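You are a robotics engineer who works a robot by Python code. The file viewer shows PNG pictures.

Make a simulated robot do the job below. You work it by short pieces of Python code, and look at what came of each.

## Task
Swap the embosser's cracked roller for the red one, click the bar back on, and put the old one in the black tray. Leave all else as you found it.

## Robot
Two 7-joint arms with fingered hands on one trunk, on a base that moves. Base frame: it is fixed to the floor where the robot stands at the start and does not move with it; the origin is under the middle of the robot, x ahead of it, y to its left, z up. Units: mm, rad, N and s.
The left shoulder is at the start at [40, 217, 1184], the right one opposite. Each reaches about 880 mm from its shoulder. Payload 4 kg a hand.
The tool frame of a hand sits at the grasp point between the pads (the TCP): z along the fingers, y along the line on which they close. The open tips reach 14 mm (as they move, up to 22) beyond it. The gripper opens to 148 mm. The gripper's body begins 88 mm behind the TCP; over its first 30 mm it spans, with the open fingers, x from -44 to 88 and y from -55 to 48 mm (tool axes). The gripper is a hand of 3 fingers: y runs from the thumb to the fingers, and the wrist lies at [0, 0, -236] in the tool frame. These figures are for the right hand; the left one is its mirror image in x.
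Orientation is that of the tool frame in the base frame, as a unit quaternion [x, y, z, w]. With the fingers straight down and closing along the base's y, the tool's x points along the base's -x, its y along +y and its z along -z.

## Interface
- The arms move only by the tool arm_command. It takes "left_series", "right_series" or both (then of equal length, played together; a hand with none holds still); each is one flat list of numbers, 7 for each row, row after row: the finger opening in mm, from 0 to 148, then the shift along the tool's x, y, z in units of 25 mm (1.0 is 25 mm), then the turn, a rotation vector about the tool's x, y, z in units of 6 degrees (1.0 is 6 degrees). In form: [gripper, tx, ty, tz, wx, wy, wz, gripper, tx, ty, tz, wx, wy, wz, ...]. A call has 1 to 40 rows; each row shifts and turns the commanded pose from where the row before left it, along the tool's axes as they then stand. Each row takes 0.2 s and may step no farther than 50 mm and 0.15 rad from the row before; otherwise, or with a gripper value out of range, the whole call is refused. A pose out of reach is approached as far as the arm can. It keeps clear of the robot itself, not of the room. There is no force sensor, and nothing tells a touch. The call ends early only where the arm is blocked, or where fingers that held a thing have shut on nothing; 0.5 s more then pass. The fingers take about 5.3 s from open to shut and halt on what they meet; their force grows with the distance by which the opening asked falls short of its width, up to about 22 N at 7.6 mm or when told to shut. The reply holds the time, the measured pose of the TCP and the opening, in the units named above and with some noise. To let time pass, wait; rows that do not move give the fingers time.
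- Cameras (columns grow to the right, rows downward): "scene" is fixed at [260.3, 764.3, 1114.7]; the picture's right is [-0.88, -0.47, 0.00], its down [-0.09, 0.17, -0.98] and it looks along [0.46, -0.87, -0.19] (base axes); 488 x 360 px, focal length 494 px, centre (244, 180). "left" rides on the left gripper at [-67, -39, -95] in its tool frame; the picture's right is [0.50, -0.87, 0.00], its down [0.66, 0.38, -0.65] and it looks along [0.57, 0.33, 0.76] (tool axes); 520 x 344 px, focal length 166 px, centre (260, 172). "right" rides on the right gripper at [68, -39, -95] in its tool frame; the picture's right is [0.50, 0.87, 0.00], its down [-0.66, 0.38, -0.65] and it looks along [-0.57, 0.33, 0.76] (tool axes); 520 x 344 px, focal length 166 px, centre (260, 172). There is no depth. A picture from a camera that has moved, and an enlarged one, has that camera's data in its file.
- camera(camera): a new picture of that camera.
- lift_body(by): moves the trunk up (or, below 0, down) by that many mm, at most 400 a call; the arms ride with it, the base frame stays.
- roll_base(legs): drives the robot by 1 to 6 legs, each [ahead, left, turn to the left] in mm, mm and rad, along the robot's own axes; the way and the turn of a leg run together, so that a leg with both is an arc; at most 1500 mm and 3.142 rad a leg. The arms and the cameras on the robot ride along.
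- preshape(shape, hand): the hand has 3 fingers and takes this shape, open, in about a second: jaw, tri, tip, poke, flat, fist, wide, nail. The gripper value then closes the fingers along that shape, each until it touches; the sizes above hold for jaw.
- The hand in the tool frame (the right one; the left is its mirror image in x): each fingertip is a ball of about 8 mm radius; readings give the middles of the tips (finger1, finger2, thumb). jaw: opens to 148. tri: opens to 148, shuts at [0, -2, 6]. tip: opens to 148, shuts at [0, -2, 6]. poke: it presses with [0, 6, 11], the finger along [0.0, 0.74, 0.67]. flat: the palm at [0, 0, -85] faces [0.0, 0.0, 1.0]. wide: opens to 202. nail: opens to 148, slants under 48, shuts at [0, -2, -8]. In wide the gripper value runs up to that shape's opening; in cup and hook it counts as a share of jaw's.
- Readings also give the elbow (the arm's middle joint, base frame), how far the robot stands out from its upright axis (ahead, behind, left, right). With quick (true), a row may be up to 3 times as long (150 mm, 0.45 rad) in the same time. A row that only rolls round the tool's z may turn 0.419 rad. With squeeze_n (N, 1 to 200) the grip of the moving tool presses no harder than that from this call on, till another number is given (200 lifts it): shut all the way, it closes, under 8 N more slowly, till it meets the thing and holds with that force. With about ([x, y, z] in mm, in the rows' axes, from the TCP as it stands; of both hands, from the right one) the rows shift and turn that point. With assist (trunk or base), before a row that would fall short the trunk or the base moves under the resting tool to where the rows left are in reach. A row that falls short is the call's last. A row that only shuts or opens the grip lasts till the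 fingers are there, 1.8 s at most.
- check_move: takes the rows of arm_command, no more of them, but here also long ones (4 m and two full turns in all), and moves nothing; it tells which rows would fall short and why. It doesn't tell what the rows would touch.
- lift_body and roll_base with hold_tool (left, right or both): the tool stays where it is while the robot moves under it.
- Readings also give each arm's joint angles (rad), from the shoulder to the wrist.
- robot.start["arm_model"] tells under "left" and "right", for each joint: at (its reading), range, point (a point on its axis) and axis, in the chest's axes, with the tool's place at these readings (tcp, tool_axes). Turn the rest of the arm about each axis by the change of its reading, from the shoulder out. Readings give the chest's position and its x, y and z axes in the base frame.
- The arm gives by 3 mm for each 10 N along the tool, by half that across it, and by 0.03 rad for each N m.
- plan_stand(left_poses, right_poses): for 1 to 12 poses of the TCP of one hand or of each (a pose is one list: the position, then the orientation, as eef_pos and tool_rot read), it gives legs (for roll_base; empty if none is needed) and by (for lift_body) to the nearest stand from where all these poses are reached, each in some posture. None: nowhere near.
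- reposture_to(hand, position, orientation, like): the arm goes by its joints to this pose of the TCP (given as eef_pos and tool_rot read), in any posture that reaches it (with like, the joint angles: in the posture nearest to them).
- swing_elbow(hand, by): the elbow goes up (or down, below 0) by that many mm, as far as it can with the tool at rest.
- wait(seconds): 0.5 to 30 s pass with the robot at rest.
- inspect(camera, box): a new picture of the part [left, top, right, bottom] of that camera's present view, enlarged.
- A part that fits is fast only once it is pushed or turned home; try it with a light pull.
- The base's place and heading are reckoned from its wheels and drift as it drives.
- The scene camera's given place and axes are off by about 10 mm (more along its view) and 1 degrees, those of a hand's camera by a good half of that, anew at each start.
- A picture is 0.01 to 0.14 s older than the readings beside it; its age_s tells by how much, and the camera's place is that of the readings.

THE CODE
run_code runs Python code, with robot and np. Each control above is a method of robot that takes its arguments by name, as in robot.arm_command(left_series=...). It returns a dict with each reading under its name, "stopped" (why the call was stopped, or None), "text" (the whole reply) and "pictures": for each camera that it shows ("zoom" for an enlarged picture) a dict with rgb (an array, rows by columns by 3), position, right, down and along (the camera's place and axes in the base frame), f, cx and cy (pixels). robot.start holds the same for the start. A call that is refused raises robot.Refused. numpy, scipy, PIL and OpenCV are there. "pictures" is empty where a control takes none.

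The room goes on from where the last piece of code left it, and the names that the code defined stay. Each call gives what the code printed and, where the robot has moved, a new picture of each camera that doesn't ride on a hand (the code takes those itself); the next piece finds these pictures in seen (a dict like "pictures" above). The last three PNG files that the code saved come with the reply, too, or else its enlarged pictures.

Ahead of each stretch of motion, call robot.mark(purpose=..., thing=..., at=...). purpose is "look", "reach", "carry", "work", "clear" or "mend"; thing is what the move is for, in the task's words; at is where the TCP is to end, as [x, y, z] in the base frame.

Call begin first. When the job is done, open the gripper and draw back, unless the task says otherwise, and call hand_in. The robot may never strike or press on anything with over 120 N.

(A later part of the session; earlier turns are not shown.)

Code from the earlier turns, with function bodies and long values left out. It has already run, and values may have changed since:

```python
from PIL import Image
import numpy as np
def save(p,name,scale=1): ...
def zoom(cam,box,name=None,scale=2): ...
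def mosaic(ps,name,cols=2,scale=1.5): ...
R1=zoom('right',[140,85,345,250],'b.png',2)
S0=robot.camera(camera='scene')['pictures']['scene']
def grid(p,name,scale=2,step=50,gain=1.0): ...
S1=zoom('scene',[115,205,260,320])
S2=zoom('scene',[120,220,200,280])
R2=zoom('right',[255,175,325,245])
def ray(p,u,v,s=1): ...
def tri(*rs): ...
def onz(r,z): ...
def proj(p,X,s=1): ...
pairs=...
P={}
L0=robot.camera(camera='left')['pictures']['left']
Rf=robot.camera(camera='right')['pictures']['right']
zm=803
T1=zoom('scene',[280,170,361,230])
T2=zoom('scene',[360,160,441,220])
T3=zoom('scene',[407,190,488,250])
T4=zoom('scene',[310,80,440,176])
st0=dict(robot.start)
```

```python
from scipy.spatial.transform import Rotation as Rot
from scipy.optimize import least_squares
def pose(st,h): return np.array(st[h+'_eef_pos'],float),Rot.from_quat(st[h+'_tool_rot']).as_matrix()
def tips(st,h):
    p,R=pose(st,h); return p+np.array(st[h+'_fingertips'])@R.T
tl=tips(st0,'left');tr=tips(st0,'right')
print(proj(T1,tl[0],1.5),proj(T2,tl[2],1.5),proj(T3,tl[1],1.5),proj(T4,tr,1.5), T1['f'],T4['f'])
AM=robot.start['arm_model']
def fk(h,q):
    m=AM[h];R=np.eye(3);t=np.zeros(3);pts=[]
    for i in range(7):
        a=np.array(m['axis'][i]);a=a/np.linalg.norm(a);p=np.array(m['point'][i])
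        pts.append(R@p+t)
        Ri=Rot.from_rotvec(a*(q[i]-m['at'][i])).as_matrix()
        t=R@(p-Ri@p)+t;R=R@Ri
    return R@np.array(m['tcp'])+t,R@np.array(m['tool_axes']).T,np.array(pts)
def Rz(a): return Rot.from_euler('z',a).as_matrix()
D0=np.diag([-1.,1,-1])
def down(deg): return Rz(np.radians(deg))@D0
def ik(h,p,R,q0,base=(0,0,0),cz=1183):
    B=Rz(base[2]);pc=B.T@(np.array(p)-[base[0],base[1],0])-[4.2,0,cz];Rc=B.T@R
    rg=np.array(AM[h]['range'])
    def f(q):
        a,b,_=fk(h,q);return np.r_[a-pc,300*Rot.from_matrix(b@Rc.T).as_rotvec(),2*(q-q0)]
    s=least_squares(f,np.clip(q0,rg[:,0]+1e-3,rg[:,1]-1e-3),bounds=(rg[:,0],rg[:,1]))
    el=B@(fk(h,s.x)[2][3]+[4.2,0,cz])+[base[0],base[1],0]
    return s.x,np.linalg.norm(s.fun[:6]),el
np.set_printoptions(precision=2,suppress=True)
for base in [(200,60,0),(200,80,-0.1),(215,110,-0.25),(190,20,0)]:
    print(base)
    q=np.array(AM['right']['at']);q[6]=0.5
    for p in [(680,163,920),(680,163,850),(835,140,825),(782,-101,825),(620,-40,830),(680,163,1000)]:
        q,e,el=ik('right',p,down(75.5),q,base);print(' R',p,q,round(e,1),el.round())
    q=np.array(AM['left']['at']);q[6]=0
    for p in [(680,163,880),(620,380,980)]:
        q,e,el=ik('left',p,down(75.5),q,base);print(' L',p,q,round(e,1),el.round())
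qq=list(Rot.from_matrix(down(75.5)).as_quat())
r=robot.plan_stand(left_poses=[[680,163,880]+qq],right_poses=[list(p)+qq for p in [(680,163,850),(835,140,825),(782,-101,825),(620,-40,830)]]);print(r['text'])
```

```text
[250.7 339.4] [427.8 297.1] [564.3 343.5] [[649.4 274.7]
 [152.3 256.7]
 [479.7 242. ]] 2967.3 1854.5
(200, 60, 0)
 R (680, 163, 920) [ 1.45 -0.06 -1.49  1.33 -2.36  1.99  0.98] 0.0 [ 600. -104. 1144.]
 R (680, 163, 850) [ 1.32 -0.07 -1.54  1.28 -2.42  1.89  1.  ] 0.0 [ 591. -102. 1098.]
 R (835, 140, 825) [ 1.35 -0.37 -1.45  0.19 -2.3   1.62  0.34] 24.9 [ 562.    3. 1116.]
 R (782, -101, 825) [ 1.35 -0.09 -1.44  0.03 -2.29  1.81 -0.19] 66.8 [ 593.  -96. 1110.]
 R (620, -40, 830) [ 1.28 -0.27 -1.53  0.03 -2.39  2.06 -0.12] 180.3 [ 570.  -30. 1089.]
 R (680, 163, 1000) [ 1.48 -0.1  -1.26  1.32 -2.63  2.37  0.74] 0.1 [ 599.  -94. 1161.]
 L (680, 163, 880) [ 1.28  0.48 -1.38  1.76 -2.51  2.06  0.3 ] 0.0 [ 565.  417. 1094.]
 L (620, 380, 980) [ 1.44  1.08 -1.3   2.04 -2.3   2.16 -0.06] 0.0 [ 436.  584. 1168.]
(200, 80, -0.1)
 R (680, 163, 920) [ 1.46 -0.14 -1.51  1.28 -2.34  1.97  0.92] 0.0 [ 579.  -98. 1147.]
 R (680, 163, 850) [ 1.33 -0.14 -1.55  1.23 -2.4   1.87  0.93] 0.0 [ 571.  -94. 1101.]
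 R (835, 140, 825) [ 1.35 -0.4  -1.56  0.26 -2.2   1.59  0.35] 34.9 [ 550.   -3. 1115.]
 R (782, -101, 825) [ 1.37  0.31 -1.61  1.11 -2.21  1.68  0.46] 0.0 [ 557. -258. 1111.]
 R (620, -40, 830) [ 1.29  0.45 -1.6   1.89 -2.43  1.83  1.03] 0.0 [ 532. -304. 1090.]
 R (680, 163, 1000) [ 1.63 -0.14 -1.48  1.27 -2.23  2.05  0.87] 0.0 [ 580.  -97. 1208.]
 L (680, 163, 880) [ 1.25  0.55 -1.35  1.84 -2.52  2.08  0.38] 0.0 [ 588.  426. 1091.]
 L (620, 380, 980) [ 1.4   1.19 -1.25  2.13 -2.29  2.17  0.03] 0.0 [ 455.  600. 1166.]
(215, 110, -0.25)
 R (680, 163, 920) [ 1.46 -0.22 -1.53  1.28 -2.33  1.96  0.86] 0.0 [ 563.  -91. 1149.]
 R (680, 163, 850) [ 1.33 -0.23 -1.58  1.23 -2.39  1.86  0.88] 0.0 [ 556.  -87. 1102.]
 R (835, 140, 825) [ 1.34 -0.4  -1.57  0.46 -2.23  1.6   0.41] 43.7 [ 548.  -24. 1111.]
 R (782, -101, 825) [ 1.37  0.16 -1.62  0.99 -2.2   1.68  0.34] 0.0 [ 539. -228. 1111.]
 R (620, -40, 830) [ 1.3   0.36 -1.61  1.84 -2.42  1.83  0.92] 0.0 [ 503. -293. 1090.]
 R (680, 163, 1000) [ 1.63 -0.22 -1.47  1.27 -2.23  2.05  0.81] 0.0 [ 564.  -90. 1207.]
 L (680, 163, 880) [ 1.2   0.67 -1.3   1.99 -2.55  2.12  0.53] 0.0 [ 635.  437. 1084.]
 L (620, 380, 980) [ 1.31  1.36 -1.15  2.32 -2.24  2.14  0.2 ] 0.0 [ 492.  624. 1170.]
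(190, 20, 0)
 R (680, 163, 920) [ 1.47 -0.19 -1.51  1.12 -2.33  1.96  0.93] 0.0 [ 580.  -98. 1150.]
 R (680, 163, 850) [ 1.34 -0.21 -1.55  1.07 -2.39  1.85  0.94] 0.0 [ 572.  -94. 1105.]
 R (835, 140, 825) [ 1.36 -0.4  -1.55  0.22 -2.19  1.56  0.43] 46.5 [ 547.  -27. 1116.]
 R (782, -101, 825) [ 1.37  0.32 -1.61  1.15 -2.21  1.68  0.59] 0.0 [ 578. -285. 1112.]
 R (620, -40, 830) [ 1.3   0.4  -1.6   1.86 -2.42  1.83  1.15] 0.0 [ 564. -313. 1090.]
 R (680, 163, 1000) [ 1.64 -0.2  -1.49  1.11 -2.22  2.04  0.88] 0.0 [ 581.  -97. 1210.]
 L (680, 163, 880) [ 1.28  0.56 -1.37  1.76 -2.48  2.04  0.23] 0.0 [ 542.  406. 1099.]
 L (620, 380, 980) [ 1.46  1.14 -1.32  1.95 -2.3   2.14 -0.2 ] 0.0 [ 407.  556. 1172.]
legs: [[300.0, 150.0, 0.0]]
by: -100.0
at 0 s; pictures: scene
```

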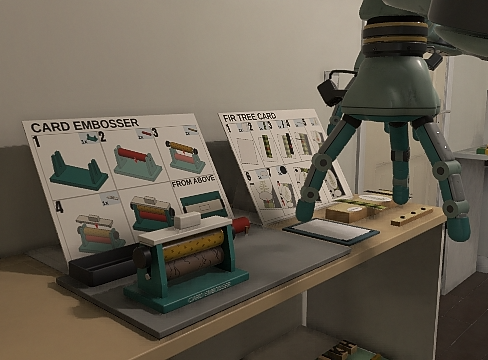

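```python
def cam_corr(p,c):
    # c: 3 shift (camera axes) + 3 rotvec (camera axes)
    M=np.array([p['right'],p['down'],p['along']],float).T
    U,_,Vt=np.linalg.svd(M);M=U@Vt
    M2=M@Rot.from_rotvec(c[3:6]).as_matrix()
    q=dict(p);q['position']=np.array(p['position'],float)+M@c[:3];q['right'],q['down'],q['along']=M2.T
    return q
def E2W(e,a,b,z):
    u=np.array([np.sin(e[3]),np.cos(e[3]),0]);n=np.array([np.cos(e[3]),-np.sin(e[3]),0])
    return np.array([e[0],e[1],e[2]])+a*u+b*n+np.array([0,0,z])
def mp(k,d):
    sa=1 if 'L' in k[-3:] else -1; sb=-1 if 'F' in k else 1
    if k.startswith('base'): return sa*d[0],sb*d[1],(0 if k.endswith('b') else d[2])
    if k.startswith('bar'): return sa*d[3],sb*d[4],d[5]
    return sa*d[6],sb*d[7],d[8]
oS={k:v[0] for k,v in pairs.items()};oS.update(baseBL=(129,775),baseFLb=(513,1026))
oR={k:v[1] for k,v in pairs.items()};oR.update(baseBR=(341,322))
def res(x):
    cs,cr,e,d=x[:6],x[6:12],x[12:16],x[16:25];o=[]
    s1=cam_corr(S1,cs);r2=cam_corr(R2,cr)
    for k,v in oS.items(): o+=list((proj(s1,E2W(e,*mp(k,d)),3)-v)/4)
    for k,v in oR.items(): o+=list((proj(r2,E2W(e,*mp(k,d)),3)-v)/3)
    for T,X,v,s in [(T1,tl[0],(220,392),8),(T2,tl[2],(368,332),8),(T3,tl[1],(472,365),10),(T4,tr[0],(600,322),4),(T4,tr[1],(120,293),4),(T4,tr[2],(438,281),4)]:
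        o+=list((proj(cam_corr(T,cs),X,1.5)-v)/s)
    for i,(a,pr,b,s) in enumerate([((478,1000),R2,(1440,447),3),((1053,745),R1,(399,50),2)]):
        X=np.r_[x[25+2*i:27+2*i],e[2]]
        o+=list((proj(cam_corr(S0,cs),X,3)-a)/3);o+=list((proj(cam_corr(pr,cr),X,s)-b)/3)
    o+=list(cs/[7,7,12,.015,.015,.015]);o+=list(cr/[3.5,3.5,5,.007,.007,.007])
    return np.array(o)
x0=np.r_[np.zeros(12),680,163,805,.25,86,45,12,78,20,98,20,7,118,630,303,512,-153]
s=least_squares(res,x0,x_scale='jac');X1=s.x
np.set_printoptions(precision=3,suppress=True)
print(X1[:6],X1[6:12],X1[12:16],X1[16:25],X1[25:],s.cost)
print(np.sqrt(np.diag(np.linalg.inv(s.jac.T@s.jac))))
print(s.fun.round(1))
for z in (50,150,250):
    print(z,[onz(ray(L0,*a,2),z)[:2].round() for a in [(575,190),(700,38),(610,90),(600,268),(780,48)]],[onz(ray(Rf,*a,2),z)[:2].round() for a in [(620,67),(557,5),(585,48)]])
```

```text
[ -5.647  -0.054 -17.036   0.012   0.014   0.002] [ 2.257 -4.948 -5.471 -0.003  0.005 -0.003] [673.77  163.727 814.321   0.264] [ 88.135  48.384  12.276  79.582  19.288  98.342  20.943   6.821 117.839] [ 624.582  304.507  500.501 -152.208] 20.35572222083733
[1.831 1.497 3.294 0.003 0.002 0.003 3.334 1.955 2.087 0.004 0.004 0.003
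 2.282 2.997 1.83  0.004 0.562 0.419 0.493 0.521 0.289 0.752 0.305 0.258
 0.857 2.432 2.926 1.842 4.211]
[-0.2 -1.3 -0.2 -0.2  0.4 -0.5  0.3  0.4 -0.5  0.  -0.3  0.1 -0.4  0.5
 -0.9 -0.2 -0.   0.1  0.3  0.7 -0.1  0.3  0.7  0.6  0.1  0.6  0.4 -0.3
 -0.5 -0.7 -0.3 -0.9  0.7  0.3 -0.4  0.2 -0.  -0.9 -0.6 -1.   1.   0.3
  0.   1.  -0.8 -0.5 -0.  -0.   0.2  1.7  0.2 -1.1 -0.7  1.5  0.2  0.9
  0.7 -2.   0.   0.9  0.   0.1  1.  -1.7  0.5  1.1 -0.1 -0.7  0.2 -0.1
 -0.8 -0.  -1.4  0.8  0.9  0.2  0.6 -1.4 -1.1 -0.4  0.7 -0.4]
50 [array([ 79., 253.]), array([ 240., -134.]), array([253.,  80.]), array([-201.,  282.]), array([ 128., -294.])] [array([265., 106.]), array([253., -95.]), array([281.,   7.])]
150 [array([111., 252.]), array([258., -98.]), array([269.,  96.]), array([-142.,  278.]), array([ 156., -243.])] [array([276.,  85.]), array([264., -98.]), array([289.,  -5.])]
250 [array([144., 251.]), array([275., -62.]), array([285., 112.]), array([-82., 274.]), array([ 184., -191.])] [array([286.,  64.]), array([ 275., -101.]), array([298., -17.])]
at 0 s; pictures: none, as the robot has not moved
```

```python
cs,cr,e,d=X1[:6],X1[6:12],X1[12:16],X1[16:25]
def W2E(e,X):
    u=np.array([np.sin(e[3]),np.cos(e[3]),0]);n=np.array([np.cos(e[3]),-np.sin(e[3]),0]);D=np.array(X)-e[:3]
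    return np.array([D@u,D@n,D[2]])
np.set_printoptions(precision=2,suppress=True)
r1=cam_corr(R1,cr);s0=cam_corr(S0,cs);s1=cam_corr(S1,cs);r2=cam_corr(R2,cr);rf=cam_corr(Rf,cr);zm=e[2]
def show(k,X): print(k,X.round(1),W2E(e,X).round(1))
for k,a in dict(matFR=(399,50),matBR=(157,365),matFL=(903,497),cardR=(187,393),edge1=(410,0),edge2=(1000,555)).items(): show(k,onz(ray(r1,*a,2),zm))
for k,a in dict(redR=(228,385),redL=(428,496)).items(): show(k,onz(ray(r1,*a,2),zm+15))
for k,a in dict(trayFR=(539,527),trayBR=(479,558),trayFL=(702,617),trayBL=(642,645)).items(): show(k,onz(ray(r1,*a,2),zm+26))
show('trayBL',tri(ray(s0,205,785,3),ray(r2,510,957,3))[0]);show('trayFL',tri(ray(s0,275,815,3),ray(r2,727,857,3))[0])
show('cardTR',tri(ray(s0,582,341,3),ray(rf,155,600,2))[0])
show('table far corner',onz(ray(s0,1335,645,3),zm-6))
def ona(r,a,e):
    u=np.array([np.sin(e[3]),np.cos(e[3]),0]);o,dd=r;return o+dd*(a-(o-e[:3])@u)/(dd@u)
def onb(r,b,e):
    u=np.array([np.cos(e[3]),-np.sin(e[3]),0]);o,dd=r;return o+dd*(b-(o-e[:3])@u)/(dd@u)
for k,a in dict(upLo=(494,878),upLi=(543,863),upRi=(1143,633),upRo=(1181,621),upLback=(266,778)).items(): show(k,onz(ray(s1,*a,3),zm+12.2))
for k,a in dict(axle=(353,676),knob=(275,500)).items(): show(k,onb(ray(s1,*a,3),0,e))
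for base in [(245,90,0.15),(245,90,0.25),(250,110,0.2),(235,50,0.3)]:
    print(base)
    for p in [(674,163,920),(674,163,850),(828,140,835),(775,-101,830),(600,-40,840),(674,163,1000)]:
        q=np.array([1.4,0.1,-1.5,1.4,-2.3,1.9,0.8])
        q,er,el=ik('right',p,down(75),q,base);print(' R',p,q,round(er,1),el.round())
    q=np.array(AM['left']['at']);q[6]=0
    for p in [(674,163,880),(620,380,980)]:
        q,er,el=ik('left',p,down(75),q,base);print(' L',p,q,round(er,1),el.round())
```

```text
matFR [ 500.7 -152.4  814.3] [-350.3  -84.7    0. ]
matBR [ 763.2 -221.1  814.3] [-348.2  186.6    0. ]
matFL [620.4 297.8 814.3] [115.5 -86.5   0. ]
cardR [ 779.8 -200.2  814.3] [-323.8  197.2    0. ]
edge1 [ 478.2 -155.4  814.3] [-359.  -105.7    0. ]
edge2 [635.5 428.4 814.3] [ 245.5 -105.9    0. ]
redR [ 741.2 -175.7  829.3] [-310.1  153.6   15. ]
redL [783.2 -25.7 829.3] [-154.4  155.    15. ]
trayFR [762.4  56.1 840.3] [-80.8 113.6  26. ]
trayBR [821.9  33.8 840.3] [-86.8 176.9  26. ]
trayFL [807.8 238.7 840.3] [107.3 109.9  26. ]
trayBL [875.8 220.3 840.3] [107.3 180.3  26. ]
trayBL [874.8 219.3 841.6] [106.1 179.6  27.3]
trayFL [805.3 237.7 842.2] [105.7 107.7  27.9]
cardTR [ 919.2 -237.6 1065.6] [-323.5  341.5  251.3]
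table far corner [ 363.8 -546.9  808.3] [-766.9 -114.    -6. ]
upLo [667.9 241.4 826.5] [ 73.5 -25.9  12.2]
upLi [664.6 233.4 826.5] [ 64.9 -27.   12.2]
upRi [629.9 104.7 826.5] [-68.4 -26.9  12.2]
upRo [626.8  96.4 826.5] [-77.2 -27.8  12.2]
upLback [724.2 226.4 826.5] [73.6 32.3 12.2]
axle [694.5 240.4 853.9] [79.4 -0.  39.6]
knob [697.9 253.1 885.7] [92.5 -0.  71.3]
(245, 90, 0.15)
 R (674, 163, 920) [ 1.41  0.22 -1.46  1.78 -2.41  2.07  1.26] 0.0 [ 679. -115. 1129.]
 R (674, 163, 850) [ 1.28  0.22 -1.51  1.74 -2.5   1.98  1.27] 0.0 [ 668. -116. 1081.]
 R (828, 140, 835) [ 1.33  0.15 -1.51  1.08 -2.35  1.79  0.78] 0.0 [ 672.  -90. 1101.]
 R (775, -101, 830) [ 1.26  0.82 -1.5   1.7  -2.34  1.75  0.76] 0.0 [ 610. -323. 1105.]
 R (600, -40, 840) [ 1.16  0.8  -1.51  2.35 -2.57  1.96  1.31] 0.0 [ 604. -319. 1077.]
 R (674, 163, 1000) [ 1.56  0.21 -1.4   1.77 -2.3   2.17  1.22] 0.0 [ 683. -112. 1187.]
 L (674, 163, 880) [ 1.28  0.26 -1.42  1.8  -2.54  2.1   0.37] 0.0 [ 585.  426. 1087.]
 L (620, 380, 980) [ 1.45  0.88 -1.31  2.11 -2.31  2.19  0.05] 0.0 [ 465.  606. 1163.]
(245, 90, 0.25)
 R (674, 163, 920) [ 1.39  0.33 -1.43  1.87 -2.42  2.09  1.32] 0.0 [ 699. -114. 1125.]
 R (674, 163, 850) [ 1.26  0.33 -1.48  1.83 -2.52  2.    1.33] 0.0 [ 688. -116. 1078.]
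 R (828, 140, 835) [ 1.32  0.3  -1.49  1.22 -2.36  1.81  0.87] 0.0 [ 693. -103. 1098.]
 R (775, -101, 830) [ 1.23  0.96 -1.48  1.79 -2.33  1.73  0.82] 0.0 [ 621. -330. 1110.]
 R (600, -40, 840) [ 1.12  0.92 -1.49  2.43 -2.58  1.94  1.37] 0.0 [ 621. -319. 1080.]
 R (674, 163, 1000) [ 1.55  0.33 -1.38  1.86 -2.3   2.19  1.28] 0.0 [ 703. -110. 1183.]
 L (674, 163, 880) [ 1.3   0.15 -1.44  1.71 -2.53  2.08  0.31] 0.0 [ 566.  420. 1091.]
 L (620, 380, 980) [ 1.48  0.74 -1.34  2.03 -2.32  2.18  0.  ] 0.0 [ 453.  598. 1166.]
(250, 110, 0.2)
 R (674, 163, 920) [ 1.39  0.33 -1.44  1.9  -2.42  2.09  1.3 ] 0.0 [ 693. -114. 1126.]
 R (674, 163, 850) [ 1.26  0.33 -1.49  1.85 -2.52  1.99  1.31] 0.0 [ 682. -116. 1078.]
 R (828, 140, 835) [ 1.32  0.29 -1.5   1.24 -2.36  1.81  0.85] 0.0 [ 688. -100. 1098.]
 R (775, -101, 830) [ 1.24  0.94 -1.49  1.77 -2.32  1.72  0.77] 0.0 [ 610. -322. 1110.]
 R (600, -40, 840) [ 1.14  0.92 -1.5   2.42 -2.57  1.93  1.32] 0.0 [ 604. -319. 1084.]
 R (674, 163, 1000) [ 1.55  0.32 -1.38  1.89 -2.3   2.19  1.26] 0.0 [ 698. -110. 1183.]
 L (674, 163, 880) [ 1.29  0.16 -1.44  1.74 -2.55  2.1   0.37] 0.0 [ 585.  427. 1087.]
 L (620, 380, 980) [ 1.46  0.77 -1.32  2.1  -2.32  2.2   0.09] 0.0 [ 476.  613. 1162.]
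(235, 50, 0.3)
 R (674, 163, 920) [ 1.4   0.29 -1.43  1.77 -2.42  2.09  1.32] 0.0 [ 697. -114. 1127.]
 R (674, 163, 850) [ 1.26  0.29 -1.48  1.73 -2.51  1.99  1.33] 0.0 [ 687. -116. 1079.]
 R (828, 140, 835) [ 1.32  0.25 -1.48  1.11 -2.36  1.8   0.86] 0.0 [ 691. -102. 1100.]
 R (775, -101, 830) [ 1.23  0.93 -1.47  1.78 -2.34  1.75  0.88] 0.0 [ 638. -341. 1106.]
 R (600, -40, 840) [ 1.12  0.84 -1.47  2.39 -2.6   1.98  1.43] 0.0 [ 642. -316. 1072.]
 R (674, 163, 1000) [ 1.55  0.28 -1.38  1.76 -2.32  2.18  1.28] 0.0 [ 702. -110. 1185.]
 L (674, 163, 880) [ 1.31  0.18 -1.45  1.67 -2.5   2.05  0.21] 0.0 [ 537.  406. 1096.]
 L (620, 380, 980) [ 1.51  0.74 -1.38  1.91 -2.3   2.14 -0.14] 0.0 [ 418.  568. 1172.]
at 0 s; pictures: none, as the robot has not moved
```

```python
robot.mark(purpose='reach',thing='bar of the embosser',at=[677,51,1055])
st=robot.roll_base(legs=[[230,53,0.15]]);print(st['text'])
```

```text
time: 2.8
left_eef_pos: [534.5, 400.7, 1004.5]
left_tool_rot: [-0.075, 0.997, -0.001, 0.0]
left_width: 148.0
left_shape: jaw
left_fingertips: [[-71.3, 41.0, 4.9], [72.0, 41.3, 5.6], [0.3, -81.3, 6.5]]
left_joint angles: [1.501, 1.096, -1.251, 2.325, -2.21, 2.224, -1.124]
left_elbow: [376.0, 626.0, 1182.8]
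right_eef_pos: [676.8, 50.3, 1056.2]
right_tool_rot: [-0.073, 0.997, 0.001, -0.002]
right_width: 147.9
right_shape: jaw
right_fingertips: [[70.8, 41.4, 5.7], [-70.7, 40.6, 5.8], [0.3, -81.5, 7.0]]
right_joint angles: [1.738, 0.466, -1.435, 1.88, -2.103, 2.138, 2.274]
right_elbow: [645.3, -221.3, 1246.7]
trunk travel left (down, up): [-355.0, 151.0]
robot x, y, heading: [224.0, 68.4, 0.144]
stands out: [526.0, 276.0, 598.0, 416.0]
chest position: [230.6, 71.2, 1182.8]
chest axes: [[0.9891, 0.1471, -0.0037], [-0.1471, 0.9891, -0.0009], [0.0036, 0.0014, 1.0]]
at 3 s; pictures: scene
```

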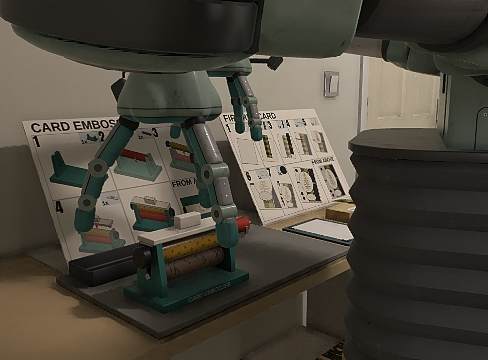

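```python
st1=st
def pic(c): return robot.camera(camera=c)['pictures'][c]
def boxof(p,pts,m=6):
    uv=proj(p,np.array(pts));H,W=p['rgb'].shape[:2]
    return [int(max(0,uv[:,0].min()-m)),int(max(0,uv[:,1].min()-m)),int(min(W,uv[:,0].max()+m)),int(min(H,uv[:,1].max()+m))]
embpts=[E2W(e,a,b,z) for a in(-90,90) for b,z in((-48,0),(48,0),(-20,100),(20,100))]+[E2W(e,0,0,120)]
Rf1=pic('right');grid(Rf1,'a.png',2,gain=1.3)
R3=zoom('right',boxof(cam_corr(Rf1,cr),embpts));grid(R3,'b.png',3,gain=1.4)
S3=zoom('scene',[60,90,290,260]);grid(S3,'c.png',3,gain=1.4)
```

```text
at 3 s; pictures: a.png, b.png, c.png
```

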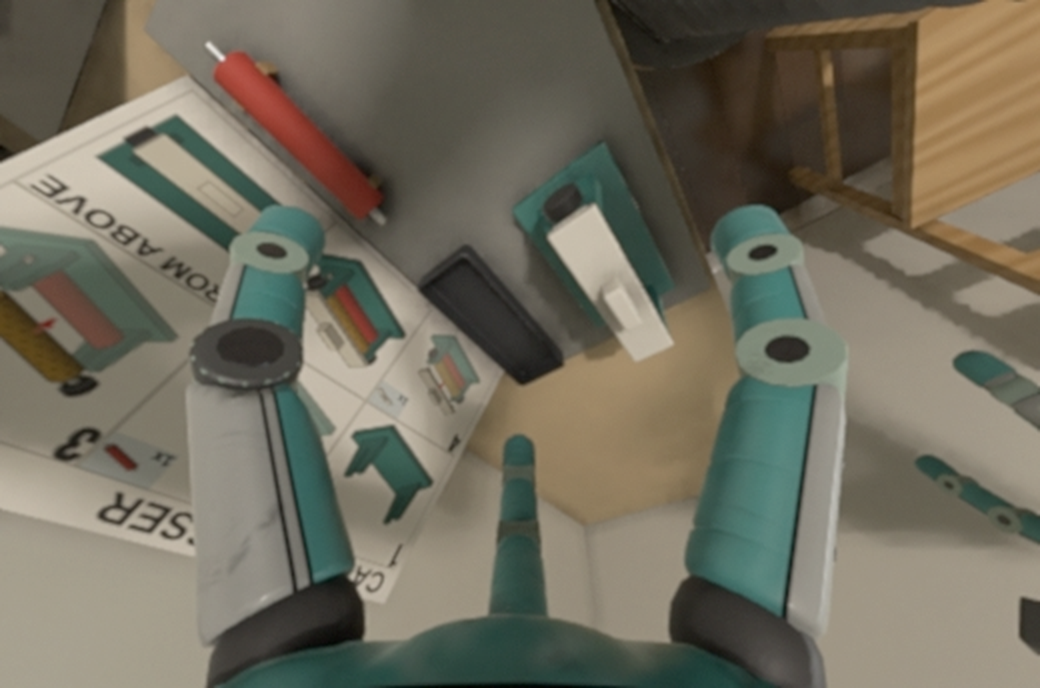

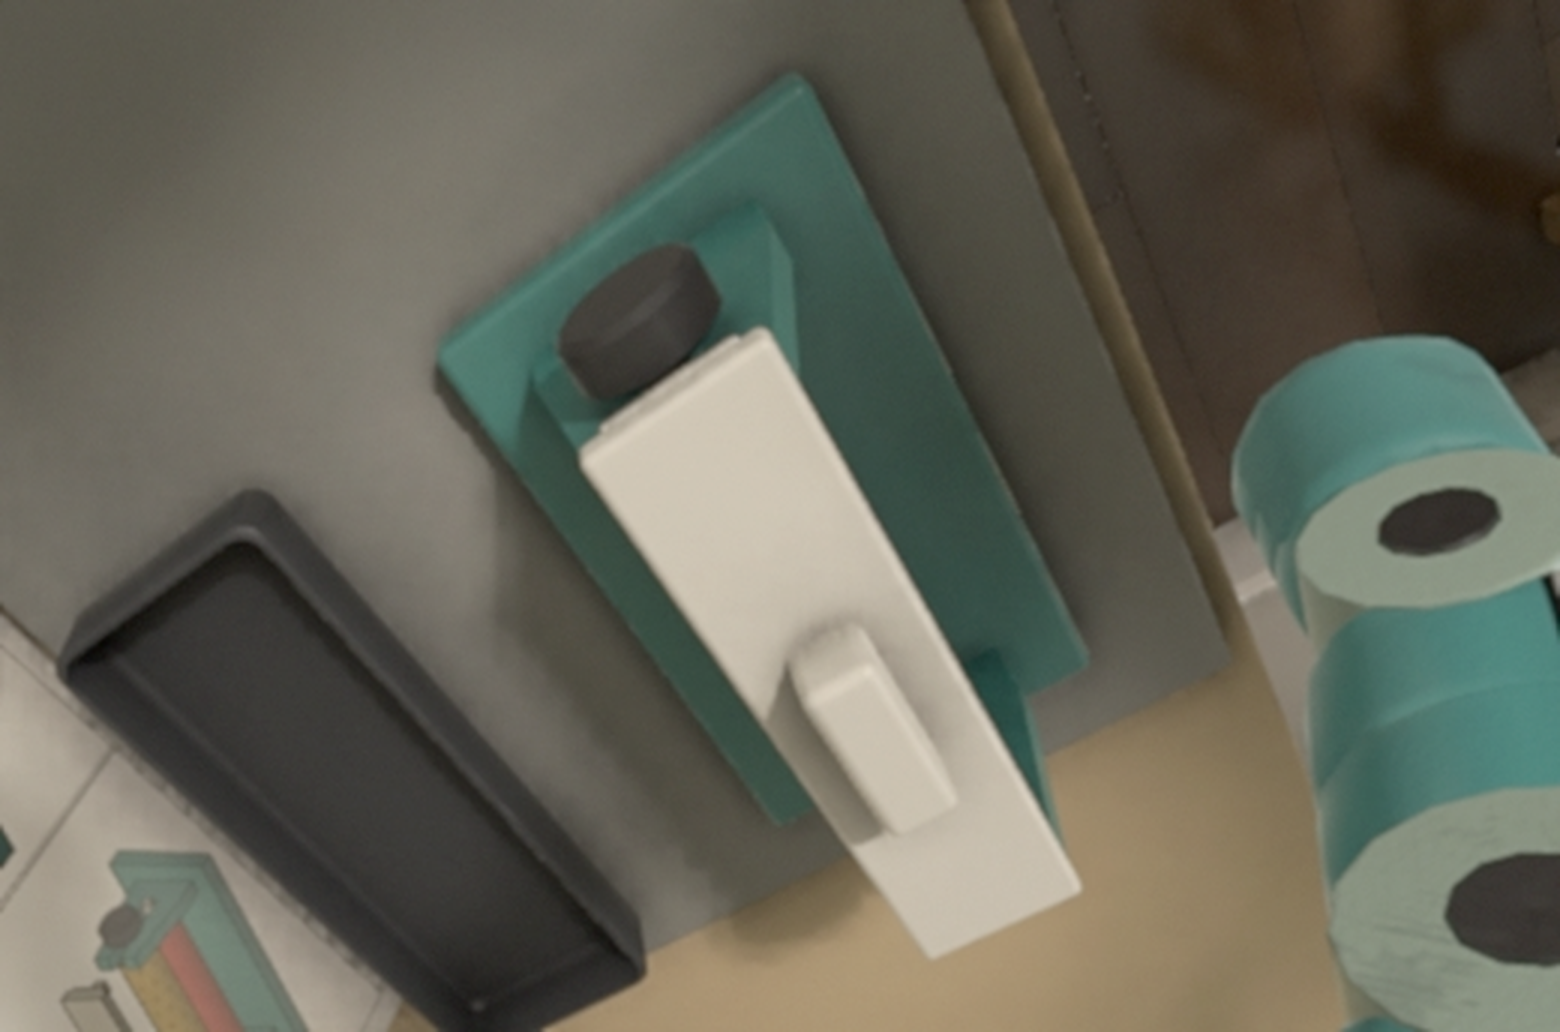

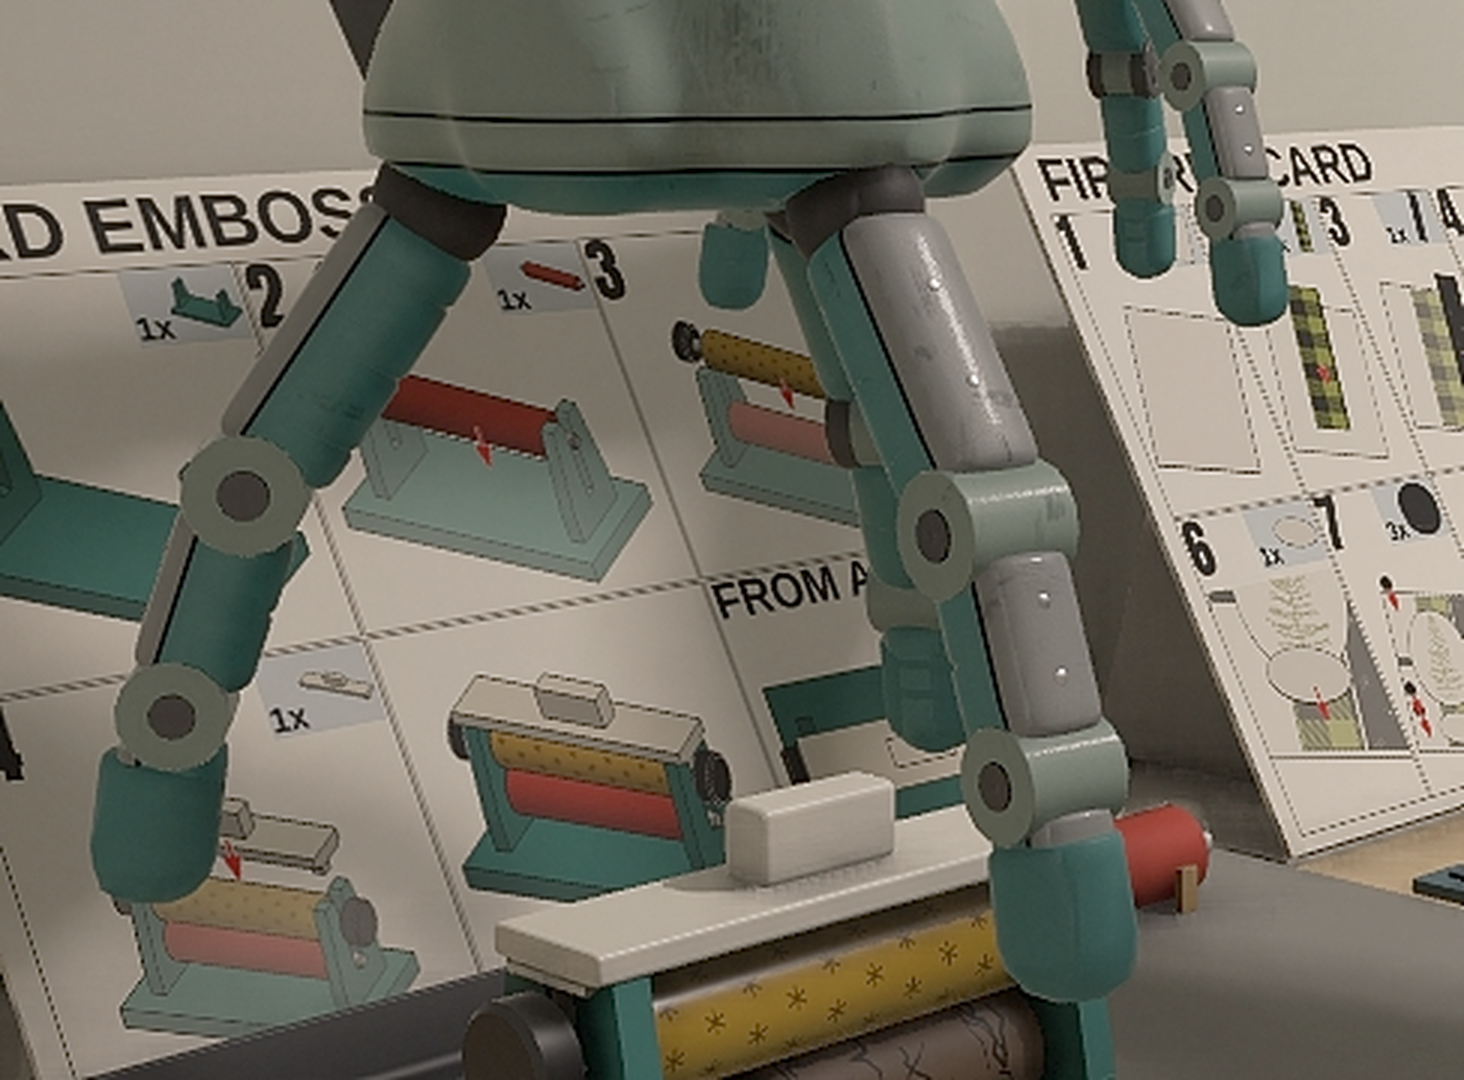

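```python
Rred1=zoom('right',[95,12,205,120]); 
CMD={h:pose(st,h) for h in('left','right')}
LAST={'st':st}
def smooth(pts,rad):
    pts=[np.array(p,float) for p in pts];out=[pts[0]]
    for i in range(1,len(pts)-1):
        a,b,c=pts[i-1],pts[i],pts[i+1]
        l1,l2=np.linalg.norm(b-a),np.linalg.norm(c-b)
        r1_=min(rad,l1*(0.5 if i>1 else 0.9));r2_=min(rad,l2*(0.5 if i<len(pts)-2 else 0.9))
        p0=b+(a-b)*r1_/max(l1,1e-6);p2=b+(c-b)*r2_/max(l2,1e-6)
        for t in np.linspace(0,1,12): out.append((1-t)**2*p0+2*t*(1-t)*b+t*t*p2)
    out.append(pts[-1]);return np.array(out)
def plan(h,way,R=None,n=None,v=25,rad=30,ease=True):
    p0,R0_=CMD[h];R=R0_ if R is None else R
    P_=smooth([p0]+list(way),rad);s=np.r_[0,np.cumsum(np.linalg.norm(np.diff(P_,axis=0),axis=1))]
    w=Rot.from_matrix(R0_.T@R).as_rotvec()
    if n is None: n=int(max(1,np.ceil(s[-1]/v),np.ceil(np.linalg.norm(w)/0.1)))
    t=np.arange(1,n+1)/n
    if ease: t=0.35*t+0.65*(3*t*t-2*t**3)
    return [(np.array([np.interp(k*s[-1],s,P_[:,j]) for j in range(3)]),R0_@Rot.from_rotvec(w*k).as_matrix()) for k in t]
def rows(h,poses,g):
    p,R=CMD[h];o=[]
    gs=g if hasattr(g,'__len__') else [g]*len(poses)
    for (p2,R2_),gg in zip(poses,gs):
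        o+=[float(gg)]+list(R.T@(p2-p)/25)+list(np.degrees(Rot.from_matrix(R.T@R2_).as_rotvec())/6);p,R=p2,R2_
    return [float(x) for x in o]
def report(st,hs):
    for h in hs:
        p,R=pose(st,h)
        print(h,'pos',p,'E',W2E(e,p).round(1),'err',(p-CMD[h][0]).round(1),'rot err deg',np.degrees(Rot.from_matrix(R@CMD[h][1].T).as_rotvec()).round(2),'w',st[h+'_width'],st[h+'_fingertips'],'q',st[h+'_joint angles'],'el',st[h+'_elbow'])
    print('t',st['time'],'stopped',st['stopped'],'chest',st['chest position'])
def go(left=None,right=None,check=False,**kw):
    a={};mv={h:m for h,m in(('left',left),('right',right)) if m}
    for h,m in mv.items(): a[h+'_series']=rows(h,*m)
    if check: print(robot.check_move(**a)['text']);return
    st=robot.arm_command(**a,**kw)
    for h,m in mv.items(): CMD[h]=m[0][-1]
    LAST['st']=st;report(st,mv)
    if st['stopped']: print(st['text'])
    return st
RG=down(90-np.degrees(e[3]))
pr=E2W(e,0,-5,165);pl=E2W(e,250,0,175)
mR=(plan('right',[E2W(e,-10,-5,215),pr],RG,n=15,rad=60),48);mL=(plan('left',[pl],RG,n=15),70)
go(left=mL,right=mR,check=True)
```

```text
every row is in reach
left fingertips at the last pose, as now bent (base frame): [[716.0, 483.0, 984.0], [679.0, 346.0, 984.0], [816.0, 382.0, 984.0]]
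right fingertips at the last pose, as now bent (base frame): [[611.0, 106.0, 973.0], [648.0, 243.0, 973.0], [748.0, 143.0, 974.0]]
at 3 s; pictures: scene, 033_zoom.png
```

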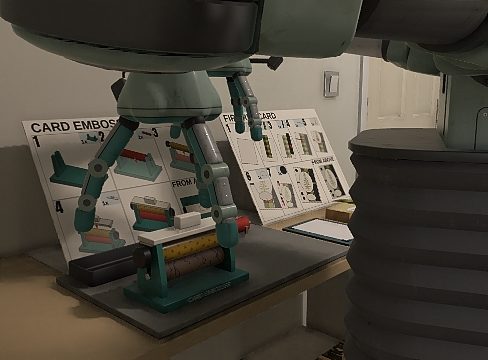

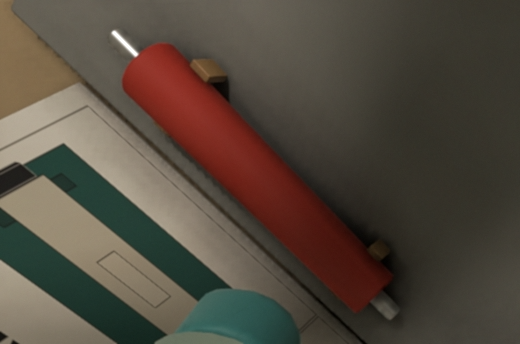

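```python
robot.mark(purpose='reach',thing='bar',at=[float(x) for x in E2W(e,0,-5,114)])
st2=go(left=mL,right=mR)
Rf2=pic('right');Lf2=pic('left')
R4=zoom('right',boxof(cam_corr(Rf2,cr),embpts));grid(R4,'a.png',3,gain=1.3)
L4=zoom('left',boxof(Lf2,embpts,10));grid(L4,'b.png',3,gain=1.3)
S4=zoom('scene',[110,140,270,258]);grid(S4,'c.png',3,gain=1.4)
```

```text
left pos [737.2 403.5 991.6] E [248.   -1.3 177.3] err [-1.7 -1.6  2.3] rot err deg [-0.07  0.09 -0.1 ] w 69.8 [[-37.6, 21.7, 6.4], [36.1, 22.3, 5.0], [-0.2, -43.3, 5.6]] q [1.489, 0.695, -1.279, 1.515, -2.47, 2.265, -0.431] el [499.6, 544.0, 1169.2]
right pos [669.9 164.2 979. ] E [ -0.6  -3.9 164.7] err [ 1.  -0.8 -0.3] rot err deg [-0.27 -0.21 -0.01] w 47.7 [[27.1, 16.0, 5.9], [-27.9, 15.2, 6.0], [0.5, -32.2, 6.4]] q [1.688, 0.169, -1.614, 1.696, -2.056, 1.862, 1.344] el [660.0, -116.8, 1224.5]
t 7.3 stopped None chest [231.5, 71.4, 1183.2]
at 7 s; pictures: scene, a.png, b.png, c.png
```

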